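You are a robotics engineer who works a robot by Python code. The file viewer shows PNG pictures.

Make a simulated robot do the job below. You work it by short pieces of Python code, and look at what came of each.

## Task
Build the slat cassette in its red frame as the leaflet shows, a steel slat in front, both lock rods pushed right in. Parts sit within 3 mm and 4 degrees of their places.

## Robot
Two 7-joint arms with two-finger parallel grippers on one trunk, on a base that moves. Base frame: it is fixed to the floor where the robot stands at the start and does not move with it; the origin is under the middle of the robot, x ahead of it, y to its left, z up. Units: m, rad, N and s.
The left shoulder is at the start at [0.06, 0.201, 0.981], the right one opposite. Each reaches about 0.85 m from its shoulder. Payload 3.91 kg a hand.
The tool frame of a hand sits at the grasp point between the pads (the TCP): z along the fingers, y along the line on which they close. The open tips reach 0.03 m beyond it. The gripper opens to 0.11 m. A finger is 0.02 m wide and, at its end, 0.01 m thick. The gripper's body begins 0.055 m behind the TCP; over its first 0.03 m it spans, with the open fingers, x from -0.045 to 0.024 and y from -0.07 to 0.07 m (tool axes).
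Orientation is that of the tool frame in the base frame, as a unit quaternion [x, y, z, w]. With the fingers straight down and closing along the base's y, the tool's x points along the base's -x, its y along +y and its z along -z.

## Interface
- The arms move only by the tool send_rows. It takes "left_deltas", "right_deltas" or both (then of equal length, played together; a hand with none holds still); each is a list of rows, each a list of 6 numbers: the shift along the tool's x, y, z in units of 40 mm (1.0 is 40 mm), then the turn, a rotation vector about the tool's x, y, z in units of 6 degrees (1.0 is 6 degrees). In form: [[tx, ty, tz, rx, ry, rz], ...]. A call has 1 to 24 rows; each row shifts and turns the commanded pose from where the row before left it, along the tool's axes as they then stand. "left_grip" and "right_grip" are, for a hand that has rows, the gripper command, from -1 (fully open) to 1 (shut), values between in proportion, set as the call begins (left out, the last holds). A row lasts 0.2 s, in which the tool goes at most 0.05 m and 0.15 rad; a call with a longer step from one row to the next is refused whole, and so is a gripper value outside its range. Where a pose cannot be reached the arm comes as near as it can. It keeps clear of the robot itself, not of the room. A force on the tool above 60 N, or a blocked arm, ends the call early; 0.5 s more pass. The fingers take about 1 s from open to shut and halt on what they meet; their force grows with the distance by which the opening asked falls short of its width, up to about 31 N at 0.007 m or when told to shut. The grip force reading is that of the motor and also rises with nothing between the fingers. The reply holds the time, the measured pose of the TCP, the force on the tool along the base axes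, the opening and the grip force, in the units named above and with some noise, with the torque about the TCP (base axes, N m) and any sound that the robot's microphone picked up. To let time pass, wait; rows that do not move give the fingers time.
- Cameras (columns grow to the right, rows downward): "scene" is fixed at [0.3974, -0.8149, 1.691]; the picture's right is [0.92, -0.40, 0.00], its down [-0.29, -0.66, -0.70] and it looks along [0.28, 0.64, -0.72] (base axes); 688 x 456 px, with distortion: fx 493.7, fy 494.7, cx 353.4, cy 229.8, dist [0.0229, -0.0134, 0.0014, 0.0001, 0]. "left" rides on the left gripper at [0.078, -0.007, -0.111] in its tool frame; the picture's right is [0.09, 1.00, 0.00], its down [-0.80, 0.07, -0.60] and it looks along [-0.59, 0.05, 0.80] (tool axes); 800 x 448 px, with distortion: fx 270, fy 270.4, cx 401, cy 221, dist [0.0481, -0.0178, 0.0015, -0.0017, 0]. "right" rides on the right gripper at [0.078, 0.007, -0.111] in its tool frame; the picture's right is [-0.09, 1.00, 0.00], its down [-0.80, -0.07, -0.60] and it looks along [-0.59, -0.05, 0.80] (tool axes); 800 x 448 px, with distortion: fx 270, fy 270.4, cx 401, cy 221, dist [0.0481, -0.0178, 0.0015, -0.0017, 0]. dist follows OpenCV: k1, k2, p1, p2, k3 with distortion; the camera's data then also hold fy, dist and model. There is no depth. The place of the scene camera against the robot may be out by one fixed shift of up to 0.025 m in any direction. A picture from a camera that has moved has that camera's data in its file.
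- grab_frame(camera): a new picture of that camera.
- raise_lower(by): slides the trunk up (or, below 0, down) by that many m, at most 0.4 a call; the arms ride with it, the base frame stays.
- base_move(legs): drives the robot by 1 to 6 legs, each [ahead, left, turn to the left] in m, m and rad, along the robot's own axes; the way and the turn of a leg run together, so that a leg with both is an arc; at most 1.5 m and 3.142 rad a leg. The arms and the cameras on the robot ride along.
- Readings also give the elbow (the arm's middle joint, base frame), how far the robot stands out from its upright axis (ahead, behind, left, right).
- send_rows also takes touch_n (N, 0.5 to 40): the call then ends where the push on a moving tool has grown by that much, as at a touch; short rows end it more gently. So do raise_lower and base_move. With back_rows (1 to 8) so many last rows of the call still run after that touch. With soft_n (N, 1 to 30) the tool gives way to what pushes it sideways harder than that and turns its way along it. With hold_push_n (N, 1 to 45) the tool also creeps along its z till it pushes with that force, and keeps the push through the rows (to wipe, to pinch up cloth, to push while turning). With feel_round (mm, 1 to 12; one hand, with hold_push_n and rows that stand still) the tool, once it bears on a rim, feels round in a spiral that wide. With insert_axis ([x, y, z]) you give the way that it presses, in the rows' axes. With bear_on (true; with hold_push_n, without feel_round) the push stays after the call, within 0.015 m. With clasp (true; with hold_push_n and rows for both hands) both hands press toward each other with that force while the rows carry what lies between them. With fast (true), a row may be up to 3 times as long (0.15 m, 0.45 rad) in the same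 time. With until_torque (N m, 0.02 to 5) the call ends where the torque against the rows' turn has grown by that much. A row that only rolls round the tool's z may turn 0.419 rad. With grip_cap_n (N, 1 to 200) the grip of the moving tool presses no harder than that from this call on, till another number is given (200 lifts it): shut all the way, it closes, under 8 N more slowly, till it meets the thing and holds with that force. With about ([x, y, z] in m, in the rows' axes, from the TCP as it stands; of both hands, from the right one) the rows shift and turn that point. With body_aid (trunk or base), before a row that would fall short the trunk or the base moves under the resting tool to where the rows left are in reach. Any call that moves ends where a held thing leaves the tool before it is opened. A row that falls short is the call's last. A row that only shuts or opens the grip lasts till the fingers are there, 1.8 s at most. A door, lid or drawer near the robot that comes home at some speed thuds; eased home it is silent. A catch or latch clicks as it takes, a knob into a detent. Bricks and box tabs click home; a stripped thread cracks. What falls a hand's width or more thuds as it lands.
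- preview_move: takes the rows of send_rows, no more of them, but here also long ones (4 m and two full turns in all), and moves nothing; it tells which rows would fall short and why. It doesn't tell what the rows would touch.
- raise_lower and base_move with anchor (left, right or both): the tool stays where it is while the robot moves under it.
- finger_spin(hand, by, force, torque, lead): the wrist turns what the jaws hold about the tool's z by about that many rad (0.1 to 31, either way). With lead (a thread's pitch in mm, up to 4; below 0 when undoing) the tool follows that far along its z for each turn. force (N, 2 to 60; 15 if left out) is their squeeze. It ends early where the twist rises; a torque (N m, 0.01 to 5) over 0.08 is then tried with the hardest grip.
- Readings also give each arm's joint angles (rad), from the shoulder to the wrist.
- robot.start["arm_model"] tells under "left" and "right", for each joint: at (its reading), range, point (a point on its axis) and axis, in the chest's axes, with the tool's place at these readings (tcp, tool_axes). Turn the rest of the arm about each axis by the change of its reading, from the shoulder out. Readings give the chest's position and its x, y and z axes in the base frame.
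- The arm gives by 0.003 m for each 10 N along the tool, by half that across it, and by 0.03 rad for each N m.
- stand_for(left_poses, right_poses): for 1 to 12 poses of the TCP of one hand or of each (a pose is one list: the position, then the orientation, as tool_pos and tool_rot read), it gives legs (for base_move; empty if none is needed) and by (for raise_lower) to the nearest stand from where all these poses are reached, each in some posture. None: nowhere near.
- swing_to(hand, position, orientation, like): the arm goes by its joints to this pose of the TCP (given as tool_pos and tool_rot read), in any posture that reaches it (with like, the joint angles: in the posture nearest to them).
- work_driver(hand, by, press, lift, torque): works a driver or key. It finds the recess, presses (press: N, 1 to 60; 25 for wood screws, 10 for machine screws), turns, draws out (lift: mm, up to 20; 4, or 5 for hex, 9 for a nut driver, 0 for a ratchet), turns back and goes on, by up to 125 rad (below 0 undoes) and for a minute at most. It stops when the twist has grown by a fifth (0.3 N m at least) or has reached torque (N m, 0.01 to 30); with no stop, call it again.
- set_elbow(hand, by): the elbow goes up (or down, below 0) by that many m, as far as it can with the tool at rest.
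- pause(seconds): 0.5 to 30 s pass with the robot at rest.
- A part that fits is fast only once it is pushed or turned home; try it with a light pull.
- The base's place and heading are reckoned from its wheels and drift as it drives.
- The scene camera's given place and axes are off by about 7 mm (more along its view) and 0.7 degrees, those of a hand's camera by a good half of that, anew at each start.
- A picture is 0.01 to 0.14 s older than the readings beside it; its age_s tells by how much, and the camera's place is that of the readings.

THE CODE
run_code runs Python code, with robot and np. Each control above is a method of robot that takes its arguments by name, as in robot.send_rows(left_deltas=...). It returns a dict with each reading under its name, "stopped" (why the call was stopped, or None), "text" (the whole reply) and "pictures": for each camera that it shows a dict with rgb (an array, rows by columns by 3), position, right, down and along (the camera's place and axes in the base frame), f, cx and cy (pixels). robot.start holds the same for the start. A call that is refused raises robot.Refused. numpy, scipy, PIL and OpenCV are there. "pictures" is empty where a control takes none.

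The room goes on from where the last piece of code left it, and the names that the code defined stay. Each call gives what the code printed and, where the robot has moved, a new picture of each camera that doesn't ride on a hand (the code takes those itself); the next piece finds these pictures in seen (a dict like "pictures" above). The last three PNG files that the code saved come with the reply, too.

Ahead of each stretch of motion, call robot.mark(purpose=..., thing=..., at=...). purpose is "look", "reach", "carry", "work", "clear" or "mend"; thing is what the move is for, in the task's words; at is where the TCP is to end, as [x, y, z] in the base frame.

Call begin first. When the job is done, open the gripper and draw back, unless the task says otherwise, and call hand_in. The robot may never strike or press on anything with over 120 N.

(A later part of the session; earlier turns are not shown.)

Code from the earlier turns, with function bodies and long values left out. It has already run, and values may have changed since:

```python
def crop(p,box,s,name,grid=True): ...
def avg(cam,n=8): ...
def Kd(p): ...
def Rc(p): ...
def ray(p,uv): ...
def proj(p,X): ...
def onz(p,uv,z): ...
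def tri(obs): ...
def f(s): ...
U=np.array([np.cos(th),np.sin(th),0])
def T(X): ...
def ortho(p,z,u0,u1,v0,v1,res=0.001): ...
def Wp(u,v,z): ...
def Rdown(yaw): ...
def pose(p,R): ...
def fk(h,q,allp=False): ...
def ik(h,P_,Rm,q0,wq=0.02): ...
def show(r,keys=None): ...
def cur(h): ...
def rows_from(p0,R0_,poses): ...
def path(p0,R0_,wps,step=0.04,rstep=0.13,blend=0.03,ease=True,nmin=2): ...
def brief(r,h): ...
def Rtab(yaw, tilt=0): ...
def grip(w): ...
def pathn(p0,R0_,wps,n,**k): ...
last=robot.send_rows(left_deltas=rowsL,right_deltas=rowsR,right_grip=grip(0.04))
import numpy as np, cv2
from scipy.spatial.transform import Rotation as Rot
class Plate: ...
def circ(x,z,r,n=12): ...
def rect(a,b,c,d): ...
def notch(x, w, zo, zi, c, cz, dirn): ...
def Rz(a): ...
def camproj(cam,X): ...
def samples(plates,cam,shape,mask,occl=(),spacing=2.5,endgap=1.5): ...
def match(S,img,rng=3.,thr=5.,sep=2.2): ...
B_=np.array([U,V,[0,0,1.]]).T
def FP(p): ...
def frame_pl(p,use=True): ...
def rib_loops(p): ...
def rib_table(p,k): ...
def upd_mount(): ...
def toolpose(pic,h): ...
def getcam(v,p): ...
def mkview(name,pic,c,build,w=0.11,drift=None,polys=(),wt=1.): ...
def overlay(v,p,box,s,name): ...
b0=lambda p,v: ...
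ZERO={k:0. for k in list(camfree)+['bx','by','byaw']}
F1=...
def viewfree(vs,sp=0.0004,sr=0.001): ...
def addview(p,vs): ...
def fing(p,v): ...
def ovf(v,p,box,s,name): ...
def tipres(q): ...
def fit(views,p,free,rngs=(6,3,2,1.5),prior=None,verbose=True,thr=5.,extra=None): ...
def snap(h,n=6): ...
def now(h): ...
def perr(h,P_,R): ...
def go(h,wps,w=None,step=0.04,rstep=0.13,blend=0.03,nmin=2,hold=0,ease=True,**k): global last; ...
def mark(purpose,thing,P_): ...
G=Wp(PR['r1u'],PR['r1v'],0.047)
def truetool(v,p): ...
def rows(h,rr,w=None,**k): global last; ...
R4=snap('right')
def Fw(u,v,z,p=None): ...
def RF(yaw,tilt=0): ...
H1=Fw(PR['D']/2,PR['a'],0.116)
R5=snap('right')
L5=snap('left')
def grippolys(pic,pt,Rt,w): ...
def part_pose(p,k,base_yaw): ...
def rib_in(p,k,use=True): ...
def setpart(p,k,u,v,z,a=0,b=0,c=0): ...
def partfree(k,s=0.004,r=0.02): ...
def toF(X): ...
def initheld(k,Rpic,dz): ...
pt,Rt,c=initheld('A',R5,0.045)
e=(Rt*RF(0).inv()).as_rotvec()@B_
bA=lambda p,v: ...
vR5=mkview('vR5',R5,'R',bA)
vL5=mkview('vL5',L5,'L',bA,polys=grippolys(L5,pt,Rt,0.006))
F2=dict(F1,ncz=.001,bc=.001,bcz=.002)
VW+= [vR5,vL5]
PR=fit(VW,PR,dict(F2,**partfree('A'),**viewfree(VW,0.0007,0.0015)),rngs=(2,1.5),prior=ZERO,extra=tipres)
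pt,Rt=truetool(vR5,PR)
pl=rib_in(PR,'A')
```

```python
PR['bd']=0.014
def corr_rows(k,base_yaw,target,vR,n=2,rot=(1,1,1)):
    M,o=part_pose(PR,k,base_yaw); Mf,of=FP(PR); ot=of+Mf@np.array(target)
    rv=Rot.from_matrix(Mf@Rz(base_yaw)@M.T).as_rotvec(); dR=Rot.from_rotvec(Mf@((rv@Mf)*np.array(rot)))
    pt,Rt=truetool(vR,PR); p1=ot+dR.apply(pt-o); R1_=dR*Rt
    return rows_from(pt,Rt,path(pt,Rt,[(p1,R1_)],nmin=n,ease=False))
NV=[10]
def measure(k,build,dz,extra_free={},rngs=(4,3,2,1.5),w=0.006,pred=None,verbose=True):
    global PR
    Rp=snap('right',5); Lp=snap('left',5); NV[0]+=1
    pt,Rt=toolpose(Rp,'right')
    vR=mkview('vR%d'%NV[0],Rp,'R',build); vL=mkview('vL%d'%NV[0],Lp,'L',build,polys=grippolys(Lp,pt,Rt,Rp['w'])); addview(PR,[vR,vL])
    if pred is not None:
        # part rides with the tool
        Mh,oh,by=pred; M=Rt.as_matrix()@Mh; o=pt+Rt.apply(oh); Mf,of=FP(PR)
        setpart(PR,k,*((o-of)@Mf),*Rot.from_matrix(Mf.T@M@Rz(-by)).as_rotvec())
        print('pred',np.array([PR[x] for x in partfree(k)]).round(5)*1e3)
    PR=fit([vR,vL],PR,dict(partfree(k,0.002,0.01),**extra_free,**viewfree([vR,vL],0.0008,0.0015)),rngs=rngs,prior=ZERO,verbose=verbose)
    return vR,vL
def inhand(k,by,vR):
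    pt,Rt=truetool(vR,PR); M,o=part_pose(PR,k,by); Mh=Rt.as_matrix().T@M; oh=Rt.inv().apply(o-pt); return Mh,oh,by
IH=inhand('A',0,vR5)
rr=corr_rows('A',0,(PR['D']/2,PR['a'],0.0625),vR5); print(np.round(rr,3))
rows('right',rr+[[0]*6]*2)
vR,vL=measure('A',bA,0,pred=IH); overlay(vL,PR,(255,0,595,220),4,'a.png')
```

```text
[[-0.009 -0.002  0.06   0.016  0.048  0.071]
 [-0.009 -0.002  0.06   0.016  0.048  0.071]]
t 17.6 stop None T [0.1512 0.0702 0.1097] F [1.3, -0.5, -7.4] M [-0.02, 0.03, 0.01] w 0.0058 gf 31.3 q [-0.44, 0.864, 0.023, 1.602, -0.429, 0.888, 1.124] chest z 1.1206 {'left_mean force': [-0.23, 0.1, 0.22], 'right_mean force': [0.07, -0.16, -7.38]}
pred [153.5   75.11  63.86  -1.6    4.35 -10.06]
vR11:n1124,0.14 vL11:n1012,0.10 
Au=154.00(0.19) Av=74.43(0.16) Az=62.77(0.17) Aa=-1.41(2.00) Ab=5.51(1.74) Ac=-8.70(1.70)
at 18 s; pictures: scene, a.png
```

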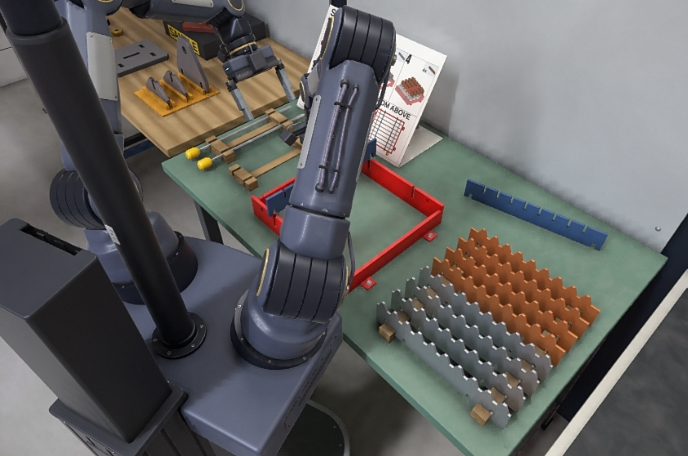

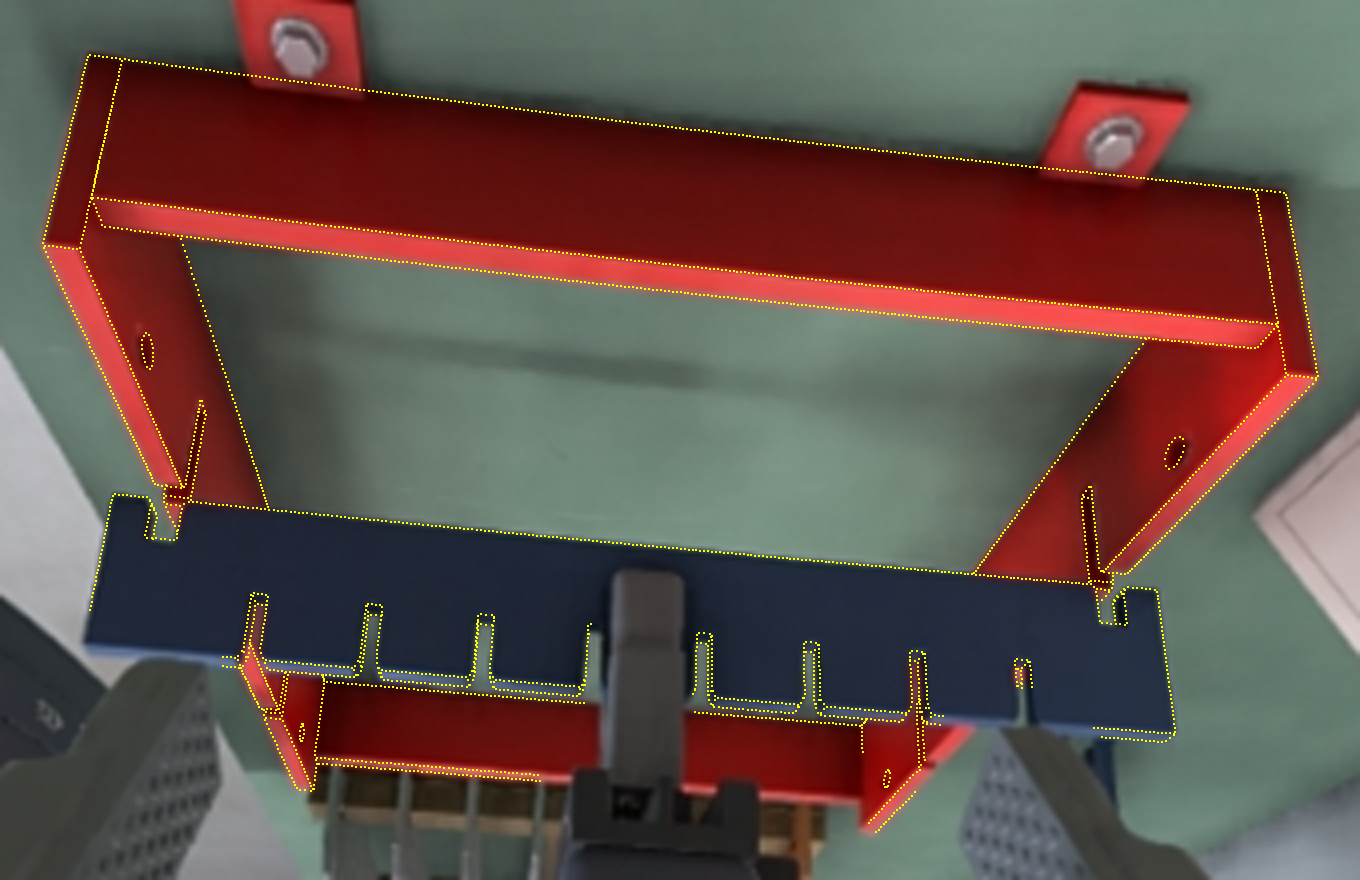

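```python
IH=inhand('A',0,vR)
rr=corr_rows('A',0,(PR['D']/2,PR['a'],0.0605),vR,n=1,rot=(0.8,0.8,0.85)); print(np.round(rr,3))
rows('right',rr+[[0]*6]*2)
vR,vL=measure('A',bA,0,pred=IH)
```

```text
[[ 0.003  0.012  0.057 -0.011 -0.042 -0.071]]
t 18.4 stop None T [0.1505 0.0696 0.1068] F [-0.6, 0.0, -7.2] M [0.01, 0.02, -0.04] w 0.0058 gf 31.5 q [-0.447, 0.866, 0.017, 1.613, -0.442, 0.873, 1.127] chest z 1.1206 {'left_mean force': [-0.15, -0.42, -0.27], 'right_mean force': [-0.06, -0.07, -7.7]}
pred [153.06  75.12  62.    -3.02  -6.11  -1.26]
vR12:n1130,0.14 vL12:n1097,0.11 
Au=154.00(0.20) Av=74.08(0.17) Az=60.44(0.17) Aa=-1.59(2.13) Ab=-6.22(1.77) Ac=0.59(1.77)
at 18 s; pictures: scene
```

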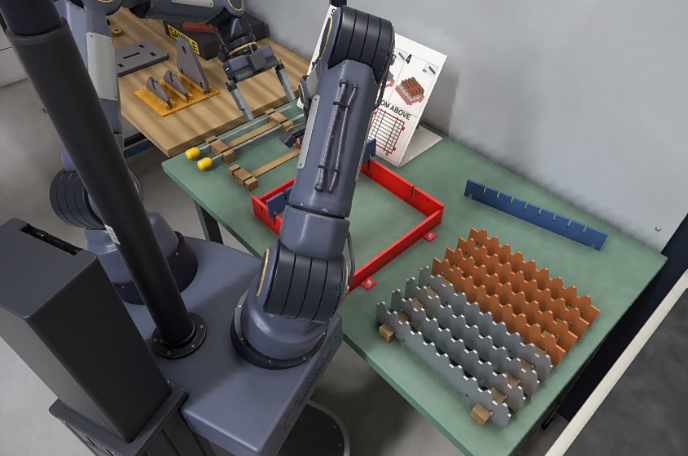

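```python
IH=inhand('A',0,vR)
def down_rows(k,by,vR,du,dv,dz,first=0.004,step=0.005,rot=None):
    pt,Rt=truetool(vR,PR); Mf,_=FP(PR)
    n=int(np.ceil((dz-first)/step)); zs=np.r_[first,first+(dz-first)*(np.arange(n)+1)/n]
    R1_=Rt if rot is None else Rot.from_rotvec(Mf@np.array(rot))*Rt
    return rows_from(pt,Rt,[(pt+Mf@np.array([du,dv,-z]),R1_) for z in zs])
rows('right',down_rows('A',0,vR,0,0.0008,0.055,first=0.002),touch_n=11)
vR,vL=measure('A',bA,0,pred=IH); overlay(vL,PR,(255,0,595,220),4,'a.png')
```

```text
t 21.1 stop None T [0.149  0.0701 0.0556] F [-2.0, -1.1, 1.3] M [-0.04, 0.14, 0.05] w 0.0058 gf 30.7 q [-0.431, 0.972, -0.014, 1.616, -0.464, 0.756, 1.141] chest z 1.1209 {}
pred [153.91  74.24  10.66  -1.22  -5.15   1.23]
vR13:n1113,0.12 vL13:n1110,0.11 
Au=153.82(0.24) Av=74.43(0.25) Az=9.15(0.22) Aa=2.11(3.12) Ab=-2.17(2.26) Ac=2.01(2.31)
at 21 s; pictures: scene, a.png
```

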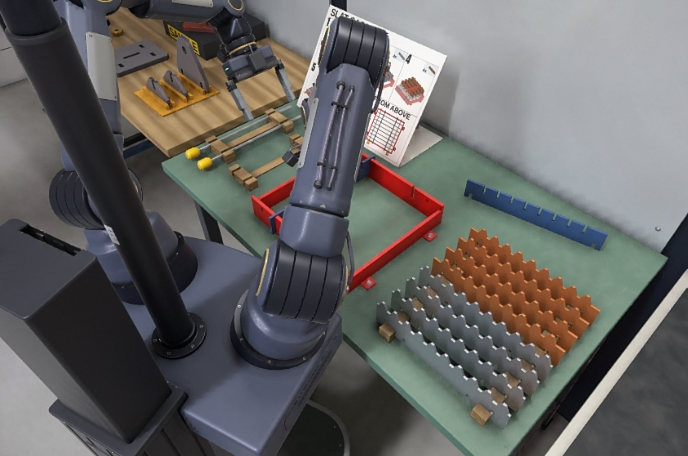

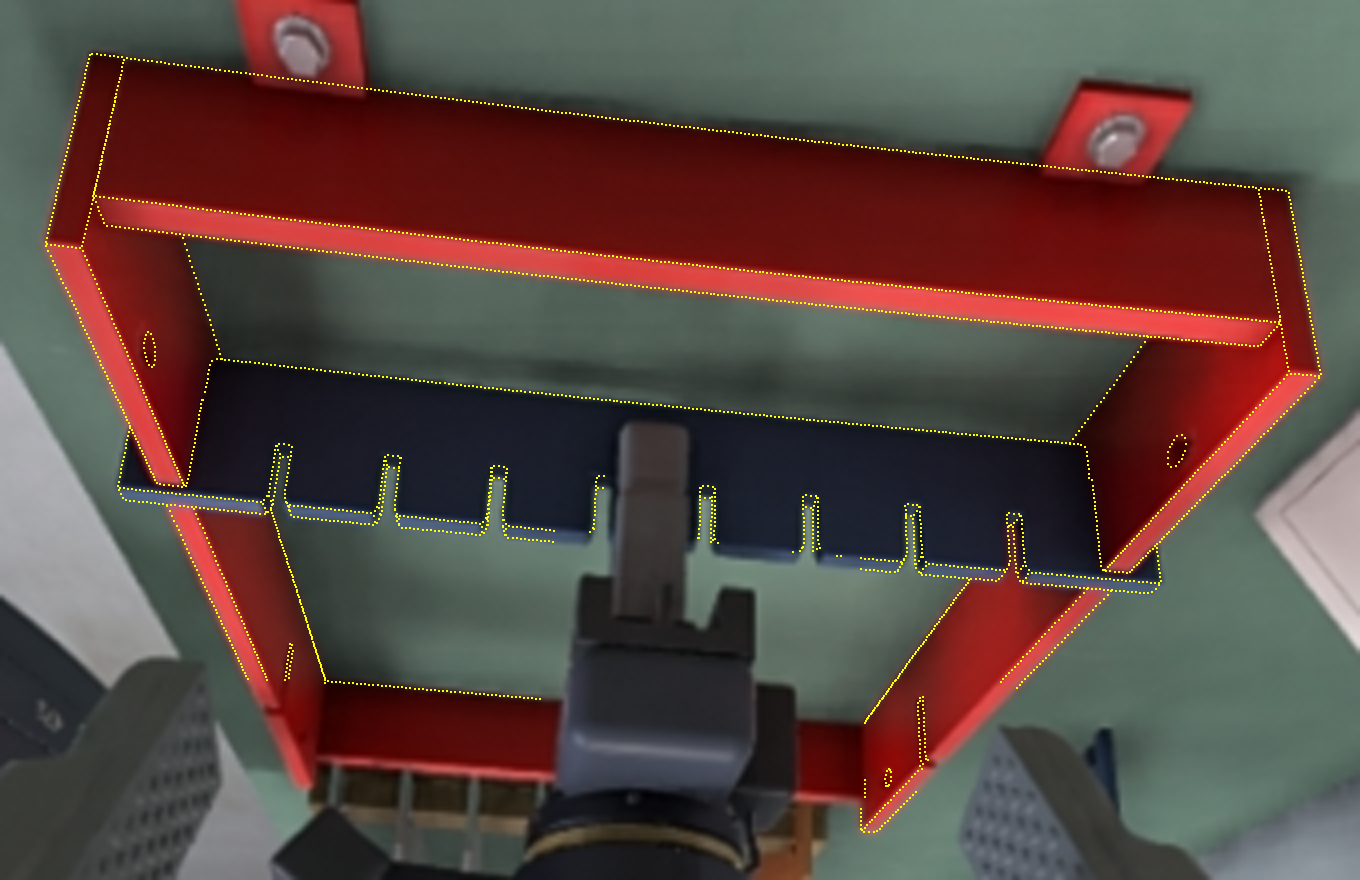

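```python
def go(h,wps,w=None,step=0.04,rstep=0.13,blend=0.03,nmin=2,hold=0,pre=0,ease=True,nopre=False,start=None,**k):
    global last
    p0,R0_=now(h) if start is None else start
    pp=path(p0,R0_,wps,step=step,rstep=rstep,blend=blend,nmin=nmin,ease=ease); rr=[[0.]*6]*pre+rows_from(p0,R0_,pp)+[[0.]*6]*hold
    assert len(rr)<=24,len(rr)
    a={h+'_deltas':rr}
    if w is not None: a[h+'_grip']=grip(w)
    if not nopre:
        pv=robot.preview_move(**{h+'_deltas':rr})['text']
        if 'every row is in reach' not in pv: raise RuntimeError(pv)
    last=robot.send_rows(**a,**k); brief(last,h); print(' rows',len(rr),'err',*perr(h,*wps[-1]))
    return last
pt,Rt=truetool(vR,PR)
up=pt+[0,0,0.06]
mark('clear','blue rib',up)
G=Wp(PR['r2u'],PR['r2v'],0.046); RG=Rtab(90+np.degrees(PR['r2y']))
rows('right',[[0]*6],w=0.028)
mark('reach','second blue rib',G)
go('right',[(pt+[0,0,0.072],Rt),(G+[0,0,0.085],RG),(G,RG)],step=0.042,rstep=0.135,blend=0.025,hold=1,start=(pt,Rt))
Rp=snap('right'); Lp=snap('left')
b2=lambda p,v: frame_pl(p)+[rib_table(p,'r2'),rib_in(p,'A')]
vR=mkview('vR20',Rp,'R',b2); vL=mkview('vL20',Lp,'L',b2); addview(PR,[vR,vL])
PR=fit([vR,vL],PR,dict(partfree('A',0.002,0.01),**viewfree([vR,vL],0.001,0.0015)),rngs=(5,3,2,1.5),prior=ZERO)
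pt,Rt=truetool(vR,PR); pl=rib_table(PR,'r2'); print('rib in tool',Rt.inv().apply(pl.p-pt)*1e3,Rt.inv().apply(pl.M.T))
overlay(vR,PR,(150,0,650,280),2.8,'a.png');overlay(vL,PR,(255,0,595,220),4,'b.png')
```

```text
t 22.3 stop None T [0.1507 0.071  0.0557] F [-0.3, -0.2, -0.2] M [-0.01, -0.01, 0.0] w 0.0279 gf 0.1 q [-0.433, 0.974, -0.016, 1.613, -0.463, 0.757, 1.141] chest z 1.1207 {'left_mean force': [-0.15, -0.03, -0.09], 'right_mean force': [-0.08, -0.67, -1.48]}
t 27.0 stop None T [ 0.4616 -0.3083  0.0418] F [0.0, -0.5, 0.0] M [0.01, -0.03, 0.01] w 0.0279 gf 0.1 q [0.503, 1.227, 0.325, 0.51, -0.649, 1.325, -1.723] chest z 1.1221 {}
 rows 19 err [-1.42 -2.03 -4.8 ] [-1.   7.3 -7.1]
vR20:n499,0.28 vL20:n1224,0.10 
Au=154.13(0.23) Av=74.73(0.57) Az=9.45(0.49) Aa=0.84(5.10) Ab=-1.97(3.55) Ac=1.70(4.34)
rib in tool [-1.4185 -1.5261 42.3317] [[-1.      0.0062  0.0005]
 [ 0.0062  1.      0.0066]
 [-0.0004  0.0066 -1.    ]]
at 27 s; pictures: scene, a.png, b.png
```

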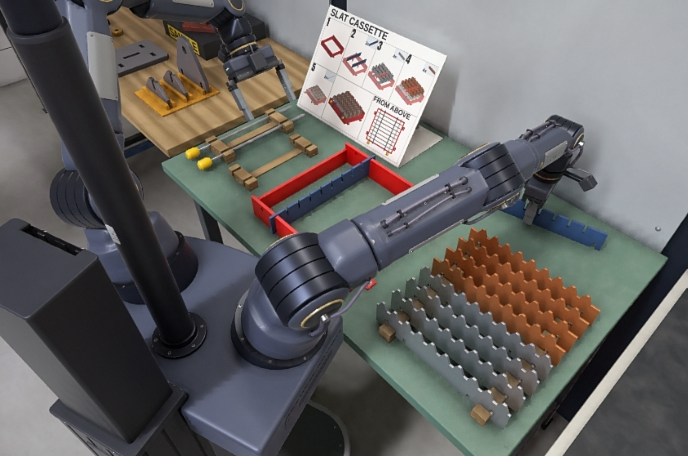

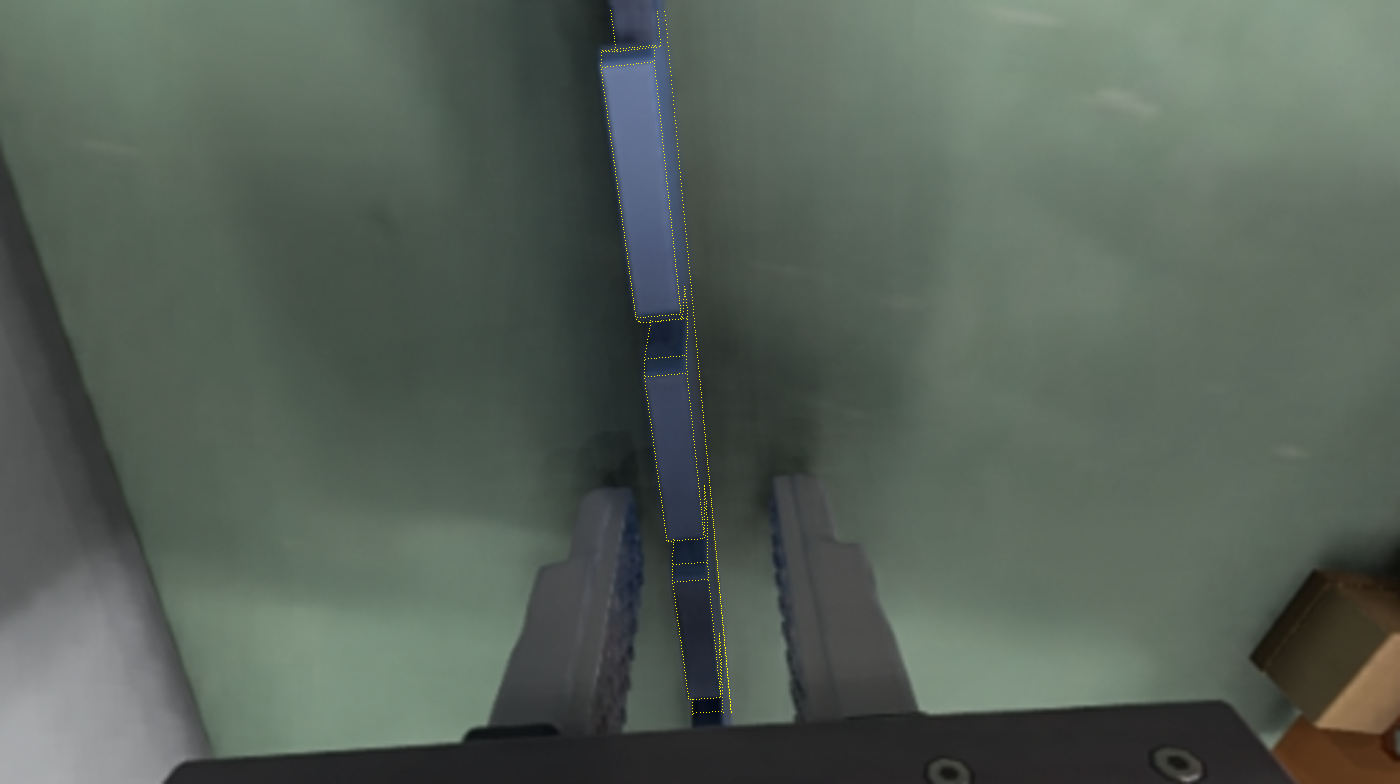

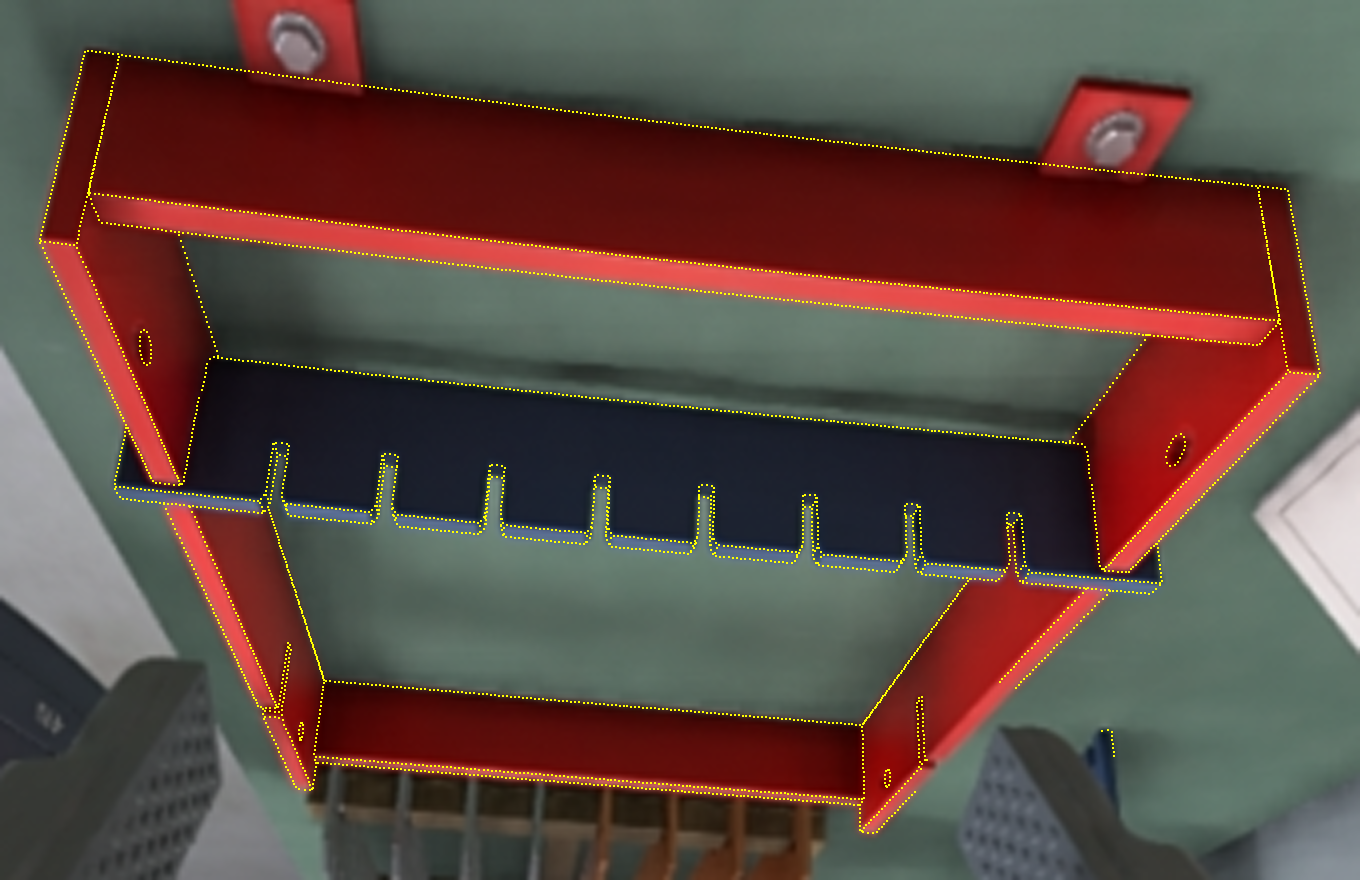

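```python
mark('reach','second blue rib',G)
rows('right',[[-1.0/40,-1.5/40,0,0,0,0],[0]*6,[0]*6,[0]*6],w=0)
assert 0.004<last['right_gripper_width']<0.007
pt=pt+Rt.apply([-0.001,-0.0015,0])
H2=Fw(PR['D']/2,-PR['a'],0.112)
mark('carry','second blue rib',Fw(PR['D']/2,-PR['a'],0.055))
go('right',[(pt+[0,0,0.095]-0.004*U,Rt),(Wp(0.30,-0.2,0.142),Rtab(66)),(Fw(0.156,-0.079,0.135),RF(3)),(H2,RF(0))],step=0.04,rstep=0.125,blend=0.025,hold=3,start=(pt,Rt))
setpart(PR,'B',0,0,0)
bB=lambda p,v: frame_pl(p)+[rib_in(p,'A'),rib_in(p,'B')]
IH=(np.diag([-1.,1,-1]),np.array([-0.0005,0,0.0435]),0)
vR,vL=measure('B',bB,0,pred=IH); overlay(vL,PR,(255,0,595,240),4,'a.png'); overlay(vR,PR,(0,0,800,300),1.8,'b.png')
```

```text
t 28.2 stop None T [ 0.4618 -0.3066  0.0414] F [-0.4, 0.2, -0.3] M [0.01, -0.05, 0.14] w 0.0059 gf 31.1 q [0.497, 1.232, 0.326, 0.501, -0.649, 1.328, -1.726] chest z 1.1221 {'left_mean force': [0.05, 0.21, -0.2], 'right_mean force': [0.66, 0.09, 0.26]}
t 33.2 stop None T [ 0.1503 -0.0778  0.1098] F [0.0, -0.5, -7.8] M [0.02, -0.02, -0.02] w 0.0059 gf 30.6 q [-0.19, 0.579, 0.002, 1.967, -0.531, 0.735, 0.951] chest z 1.1188 {'left_mean force': [0.2, 0.21, -0.21], 'right_mean force': [-0.16, 0.22, -7.66]}
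 rows 21 err [-1.61  0.62 -0.35] [ 0.4 -2.9  8. ]
pred [153.1  -74.34  68.15   0.45  -2.91   7.98]
vR14:n1646,0.16 vL14:n1283,0.10 
Bu=152.03(0.23) Bv=-73.67(0.20) Bz=67.33(0.32) Ba=3.47(2.08) Bb=-2.44(3.72) Bc=11.13(2.71)
at 33 s; pictures: scene, a.png, b.png
```

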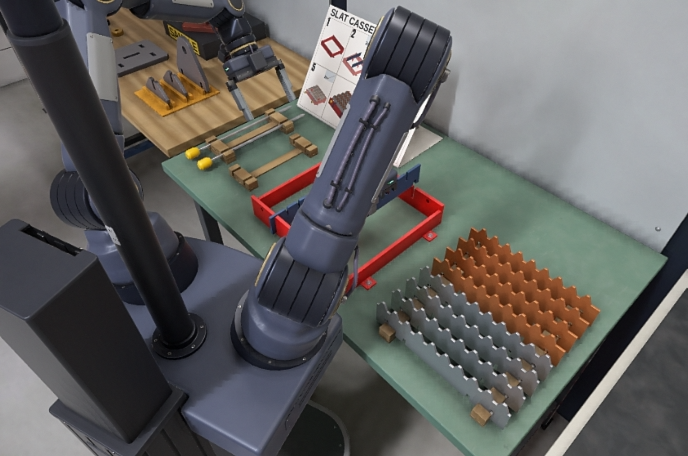

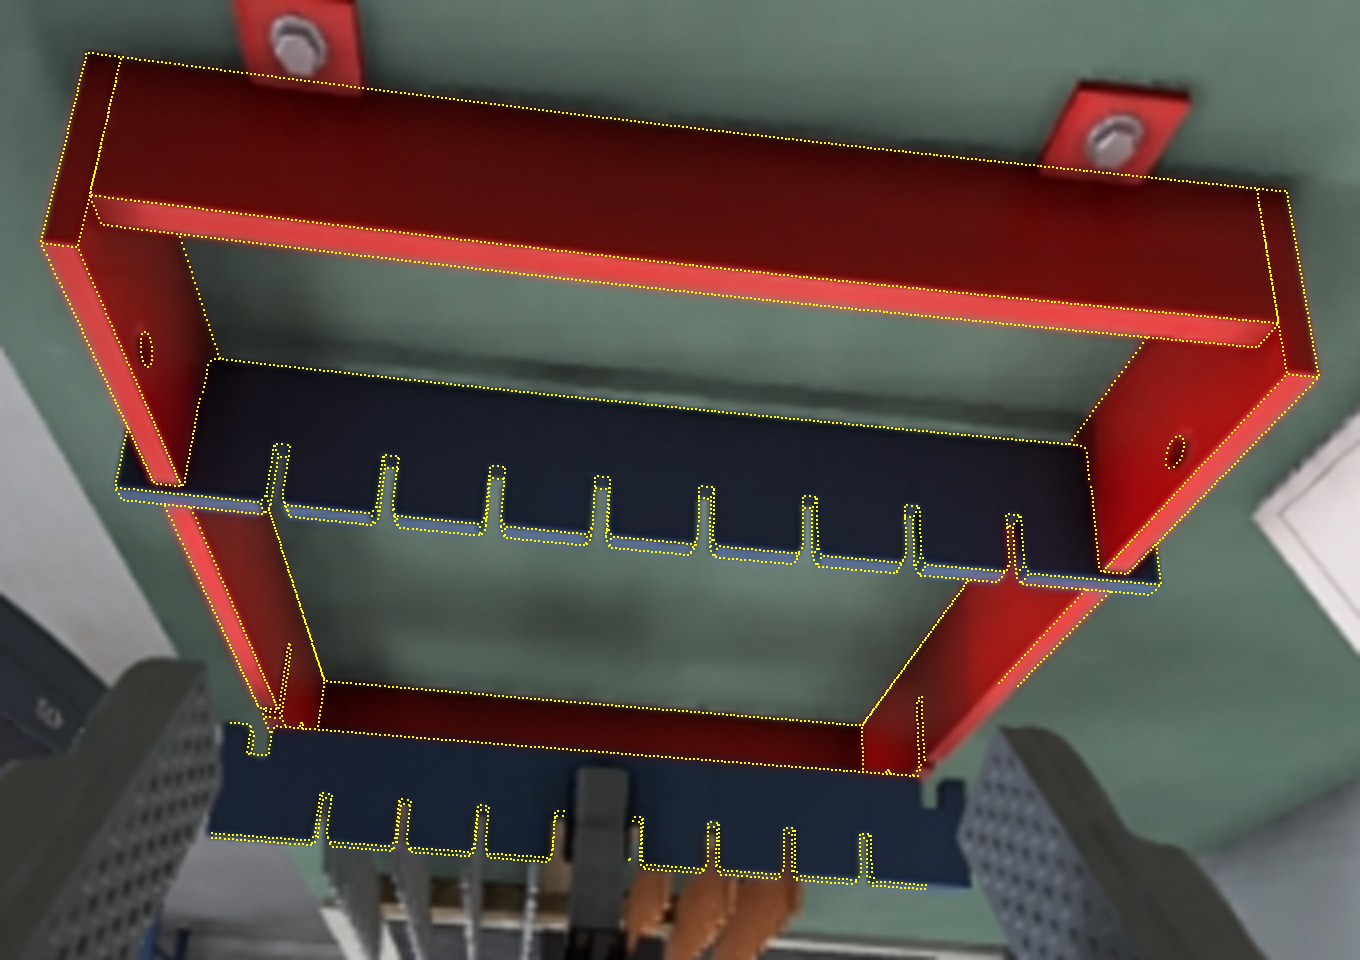

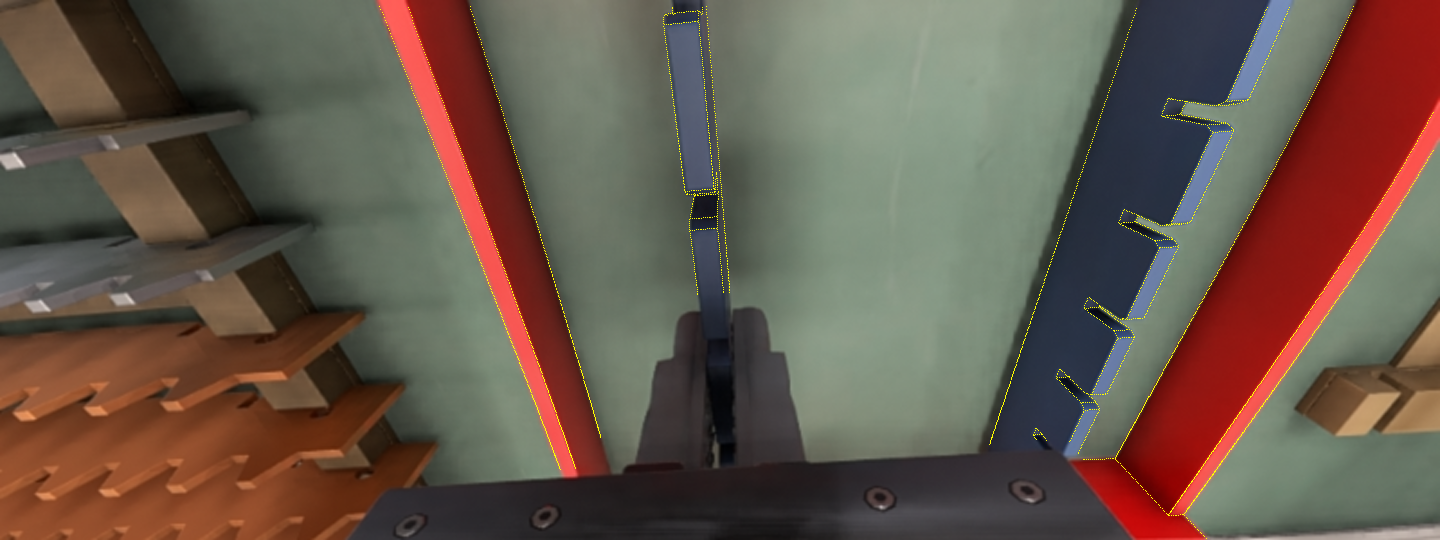

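```python
IH=inhand('B',0,vR)
rr=corr_rows('B',0,(PR['D']/2,-PR['a'],0.0615),vR,n=2,rot=(0.5,0.5,0.55)); print(np.round(rr,3))
rows('right',rr+[[0]*6]*2)
vR,vL=measure('B',bB,0,pred=IH)
```

```text
[[-0.026 -0.016  0.073  0.008  0.006  0.029]
 [-0.026 -0.016  0.073  0.008  0.006  0.029]]
t 34.1 stop None T [ 0.1523 -0.08    0.1053] F [0.3, 0.0, -7.8] M [-0.01, 0.02, 0.02] w 0.0059 gf 30.9 q [-0.183, 0.592, -0.005, 1.963, -0.534, 0.723, 0.953] chest z 1.1188 {'left_mean force': [0.02, -0.29, 0.18], 'right_mean force': [0.36, 0.12, -7.82]}
pred [153.46 -74.21  62.19   3.26  -0.34   2.71]
vR15:n1645,0.15 vL15:n1288,0.10 
Bu=154.57(0.22) Bv=-75.35(0.22) Bz=61.95(0.31) Ba=5.29(2.23) Bb=-2.37(3.49) Bc=6.78(2.88)
at 34 s; pictures: scene
```

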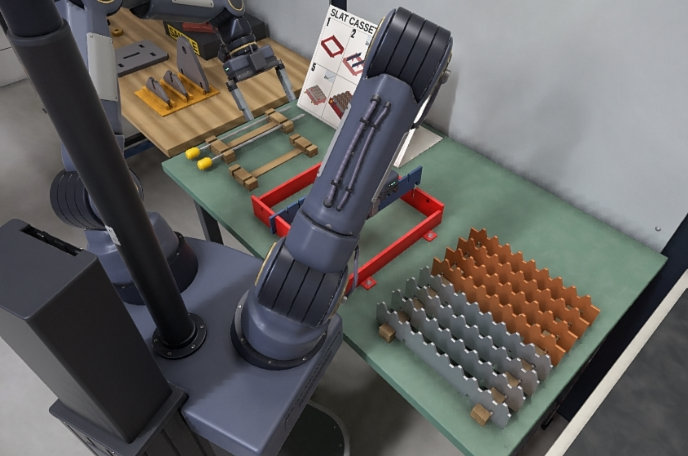

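```python
IH=inhand('B',0,vR)
rows('right',down_rows('B',0,vR,-0.0003,0.0003,0.0575,first=0.002,rot=(0,0,-0.003)),touch_n=13)
vR,vL=measure('B',bB,0,pred=IH); overlay(vL,PR,(255,0,595,240),4,'a.png'); overlay(vR,PR,(0,0,800,300),1.8,'b.png')
```

```text
t 36.5 stop stopped in row 9 (right hand): the force on the tool changed by as much as was asked; the commanded pose now lies on the row's line, as far along as the tool got T [ 0.1515 -0.08    0.078 ] F [-4.2, -3.1, -5.5] M [0.04, -0.19, 0.01] w 0.0059 gf 31.2 q [-0.195, 0.658, -0.047, 1.979, -0.571, 0.632, 0.997] chest z 1.1186 {}
pred [153.74 -75.16  35.2    2.36 -11.    -2.16]
vR16:n1812,0.15 vL16:n1213,0.11 
Bu=154.45(0.42) Bv=-76.03(0.28) Bz=33.93(0.49) Ba=4.27(2.26) Bb=-38.69(6.77) Bc=-9.28(3.54)
at 36 s; pictures: scene, a.png, b.png
```

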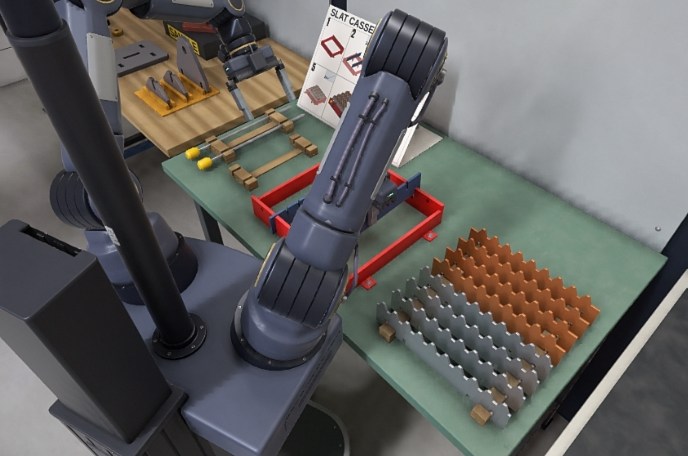

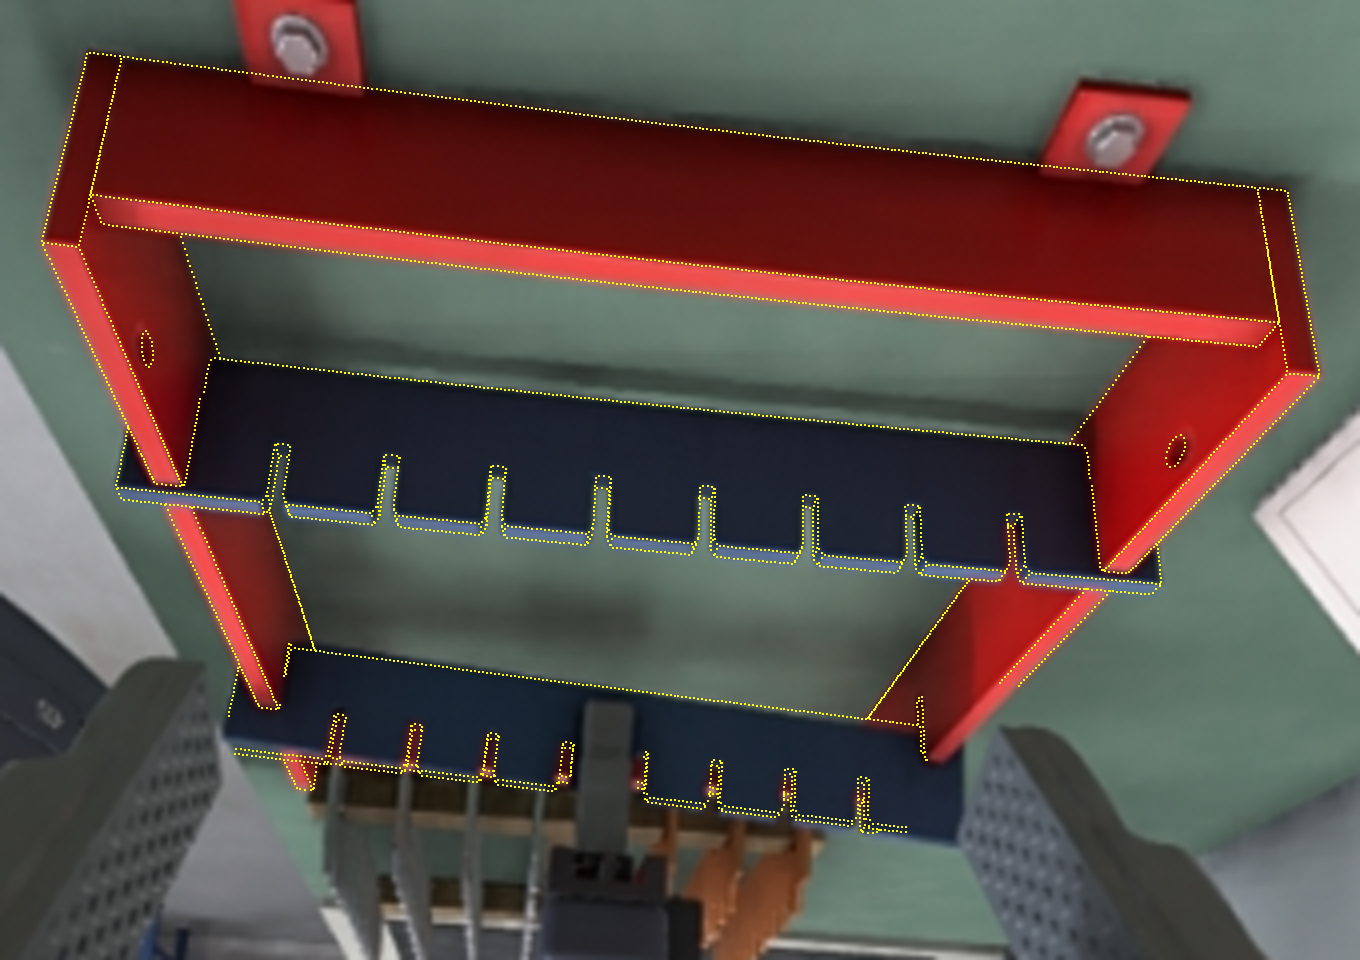

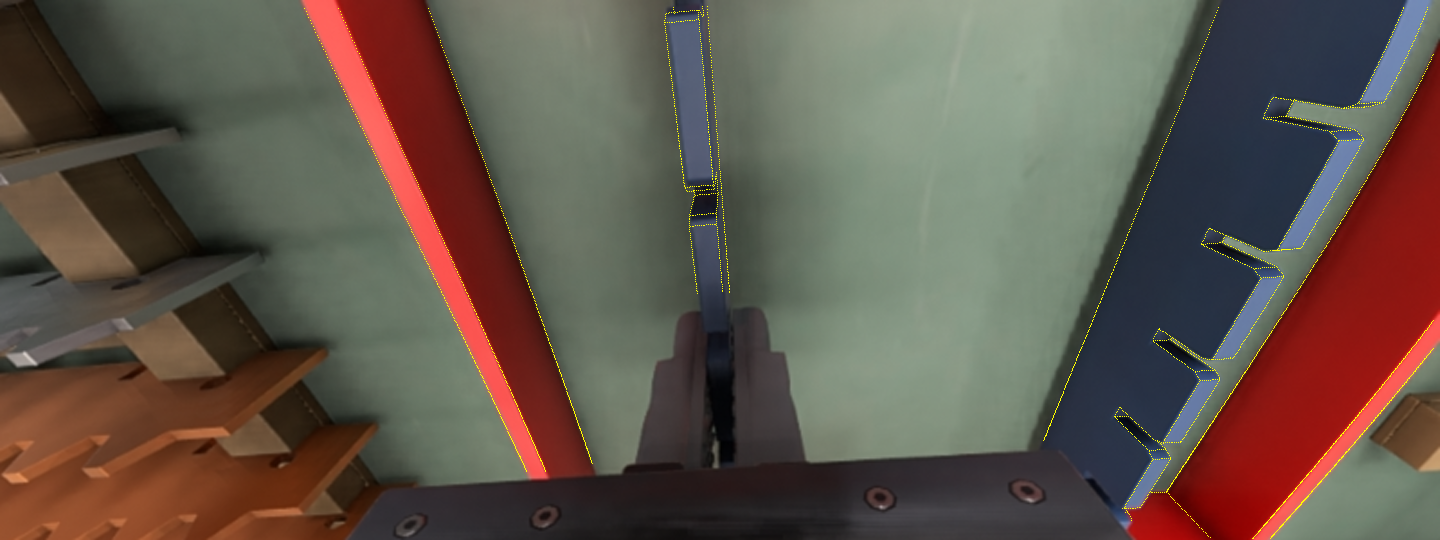

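```python
PR=fit([vR,vL],PR,dict(partfree('B',0.006,0.06),**viewfree([vR,vL],0.0008,0.0015)),rngs=(3,2,1.5,1.5),prior=ZERO)
overlay(vL,PR,(300,150,510,230),6.5,'a.png'); crop(vL['pic'],(300,150,510,230),6.5,'b.png'); crop(seen['scene'],(360,150,450,240),10,'c.png')
pt,Rt=truetool(vR,PR); print(toF(pt),(Rt*RF(0).inv()).as_rotvec()@B_); print(inhand('B',0,vR))
```

```text
vR16:n1811,0.15 vL16:n1216,0.11 
Bu=156.18(0.23) Bv=-76.03(0.30) Bz=34.29(0.34) Ba=4.51(2.34) Bb=-68.13(3.80) Bc=-8.03(3.82)
[ 0.1538 -0.076   0.0769] [-0.0023 -0.0119 -0.0073]
(array([[-0.9984, -0.0006,  0.0562],
       [-0.001 ,  1.    , -0.0069],
       [-0.0562, -0.007 , -0.9984]]), array([-0.0019,  0.0001,  0.0427]), 0)
at 36 s; pictures: a.png, b.png, c.png
```

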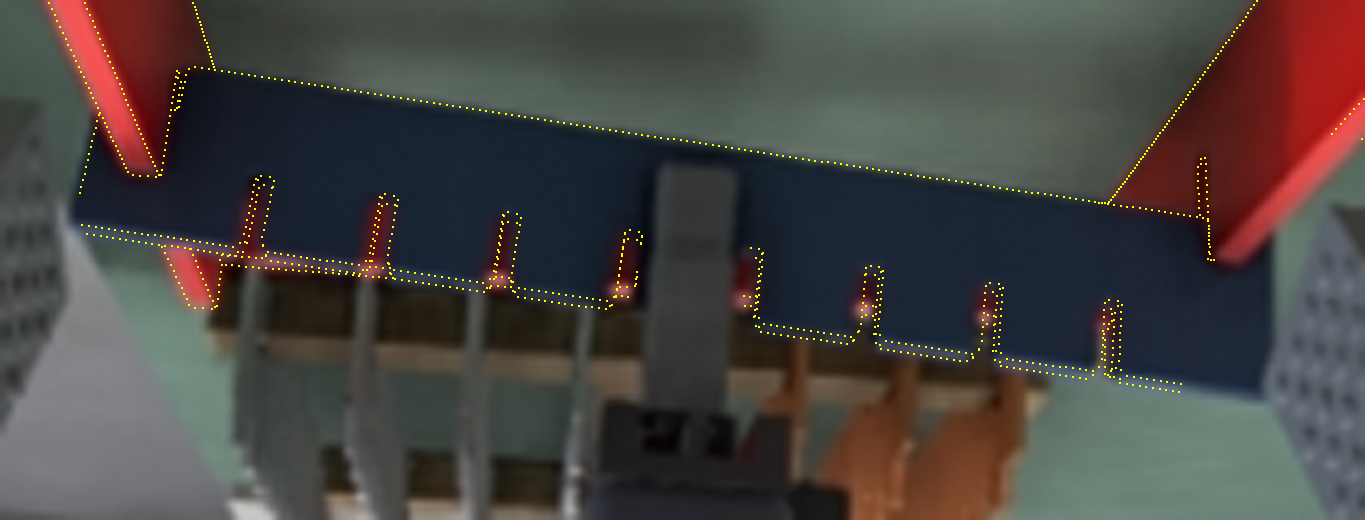

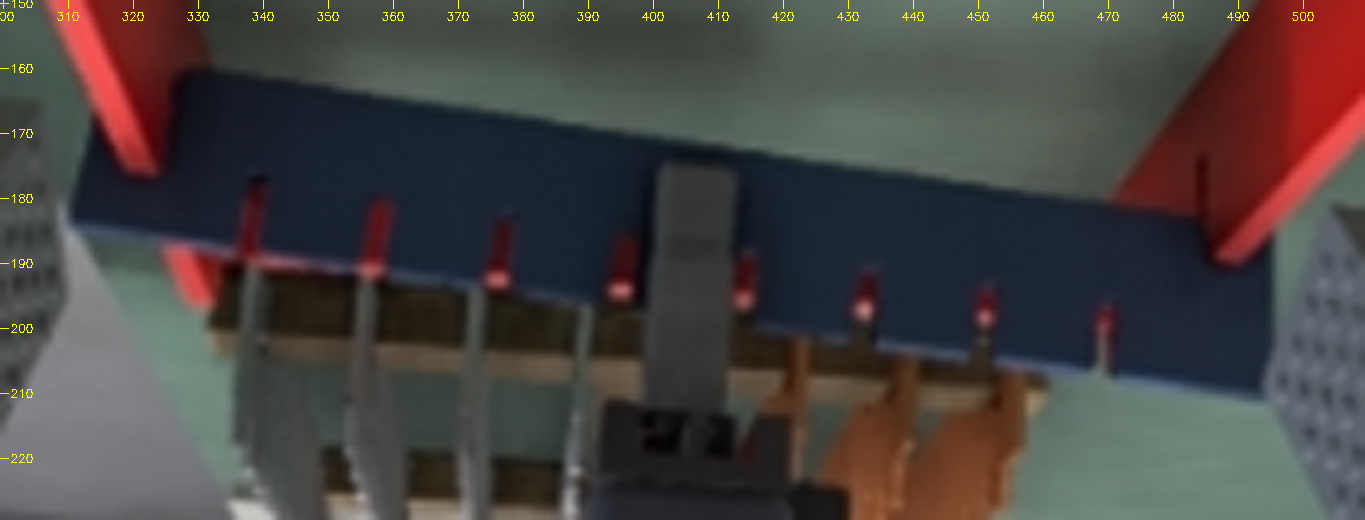

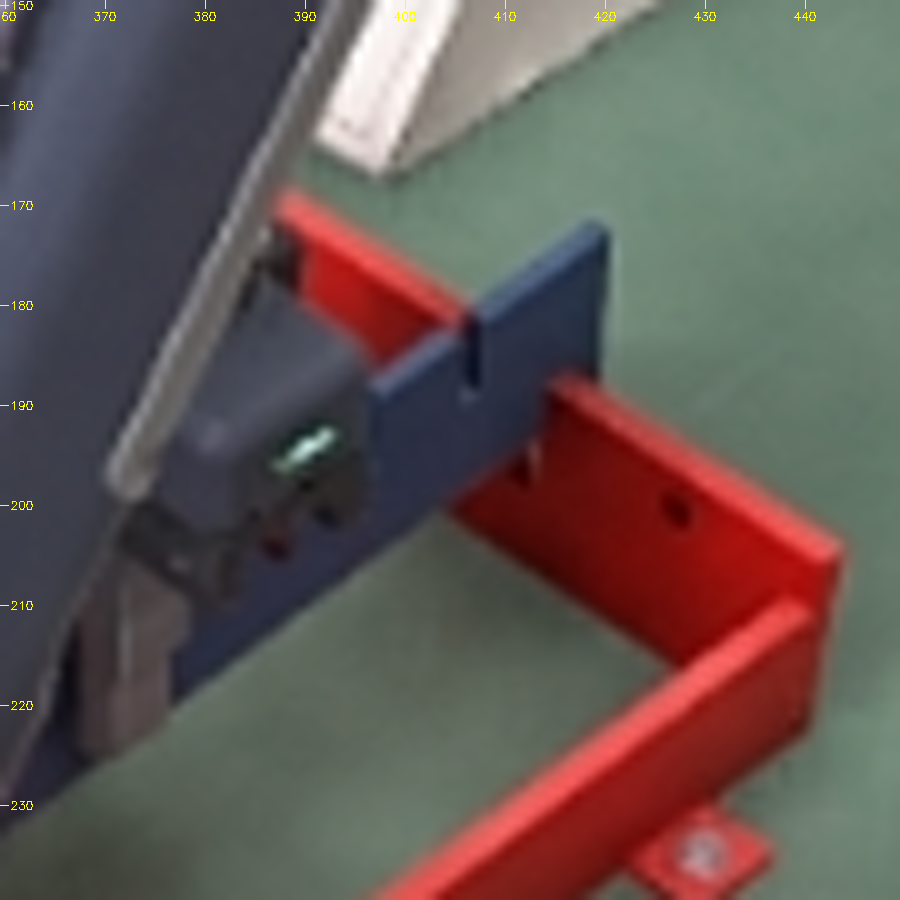

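```python
def to_rows(k,by,vR,targets):
    # targets: list of (u,v,z,a,b,c) of the part in frame axes
    M,o=part_pose(PR,k,by); Mf,of=FP(PR); pt,Rt=truetool(vR,PR); out=[]
    for t in targets:
        Mt=Mf@Rot.from_rotvec(t[3:]).as_matrix()@Rz(by); dR=Rot.from_matrix(Mt@M.T)
        out.append((of+Mf@np.array(t[:3])+dR.apply(pt-o),dR*Rt))
    return rows_from(pt,Rt,out)
IH=inhand('B',0,vR)
mark('mend','second blue rib',Fw(PR['D']/2,-PR['a'],0.079))
rr=to_rows('B',0,vR,[(0.1548,-0.0756,0.0365,0.0045,-0.066,-0.004),(0.1537,-0.0751,0.0365,0.0035,-0.064,0.0)]); print(np.round(rr,3))
rows('right',rr+[[0]*6]*2)
def measure(k,build,dz=0,extra_free={},rngs=(4,3,2,1.5),pred=None,verbose=True,sr=0.03):
    global PR
    Rp=snap('right',5); Lp=snap('left',5); NV[0]+=1; NV[0]=max(NV[0],21)
    pt,Rt=toolpose(Rp,'right')
    vR=mkview('vR%d'%NV[0],Rp,'R',build); vL=mkview('vL%d'%NV[0],Lp,'L',build,polys=grippolys(Lp,pt,Rt,Rp['w'])); addview(PR,[vR,vL])
    if pred is not None:
        Mh,oh,by=pred; M=Rt.as_matrix()@Mh; o=pt+Rt.apply(oh); Mf,of=FP(PR)
        setpart(PR,k,*((o-of)@Mf),*Rot.from_matrix(Mf.T@M@Rz(-by)).as_rotvec())
        print('pred',np.array([PR[x] for x in partfree(k)]).round(5)*1e3)
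    PR=fit([vR,vL],PR,dict(partfree(k,0.003,sr),**extra_free,**viewfree([vR,vL],0.0008,0.0015)),rngs=rngs,prior=ZERO,verbose=verbose)
    return vR,vL
vR,vL=measure('B',bB,pred=IH); overlay(vL,PR,(300,150,510,230),6.5,'a.png')
```

```text
[[ 0.032  0.01  -0.056  0.001  0.02  -0.039]
 [ 0.025  0.013 -0.     0.01   0.019 -0.038]]
t 37.3 stop None T [ 0.1495 -0.0785  0.0776] F [-0.7, 0.6, -7.1] M [-0.01, 0.01, 0.0] w 0.0059 gf 31.9 q [-0.188, 0.658, -0.035, 1.972, -0.56, 0.649, 0.979] chest z 1.1187 {'left_mean force': [-0.07, -0.58, 0.16], 'right_mean force': [0.3, -0.11, -7.6]}
pred [153.06 -73.6   35.75   2.32 -52.95  -1.03]
vR21:n1791,0.15 vL21:n1198,0.10 
Bu=154.76(0.22) Bv=-74.91(0.28) Bz=35.33(0.33) Ba=3.12(2.22) Bb=-54.35(3.71) Bc=0.14(3.61)
at 37 s; pictures: scene, a.png
```

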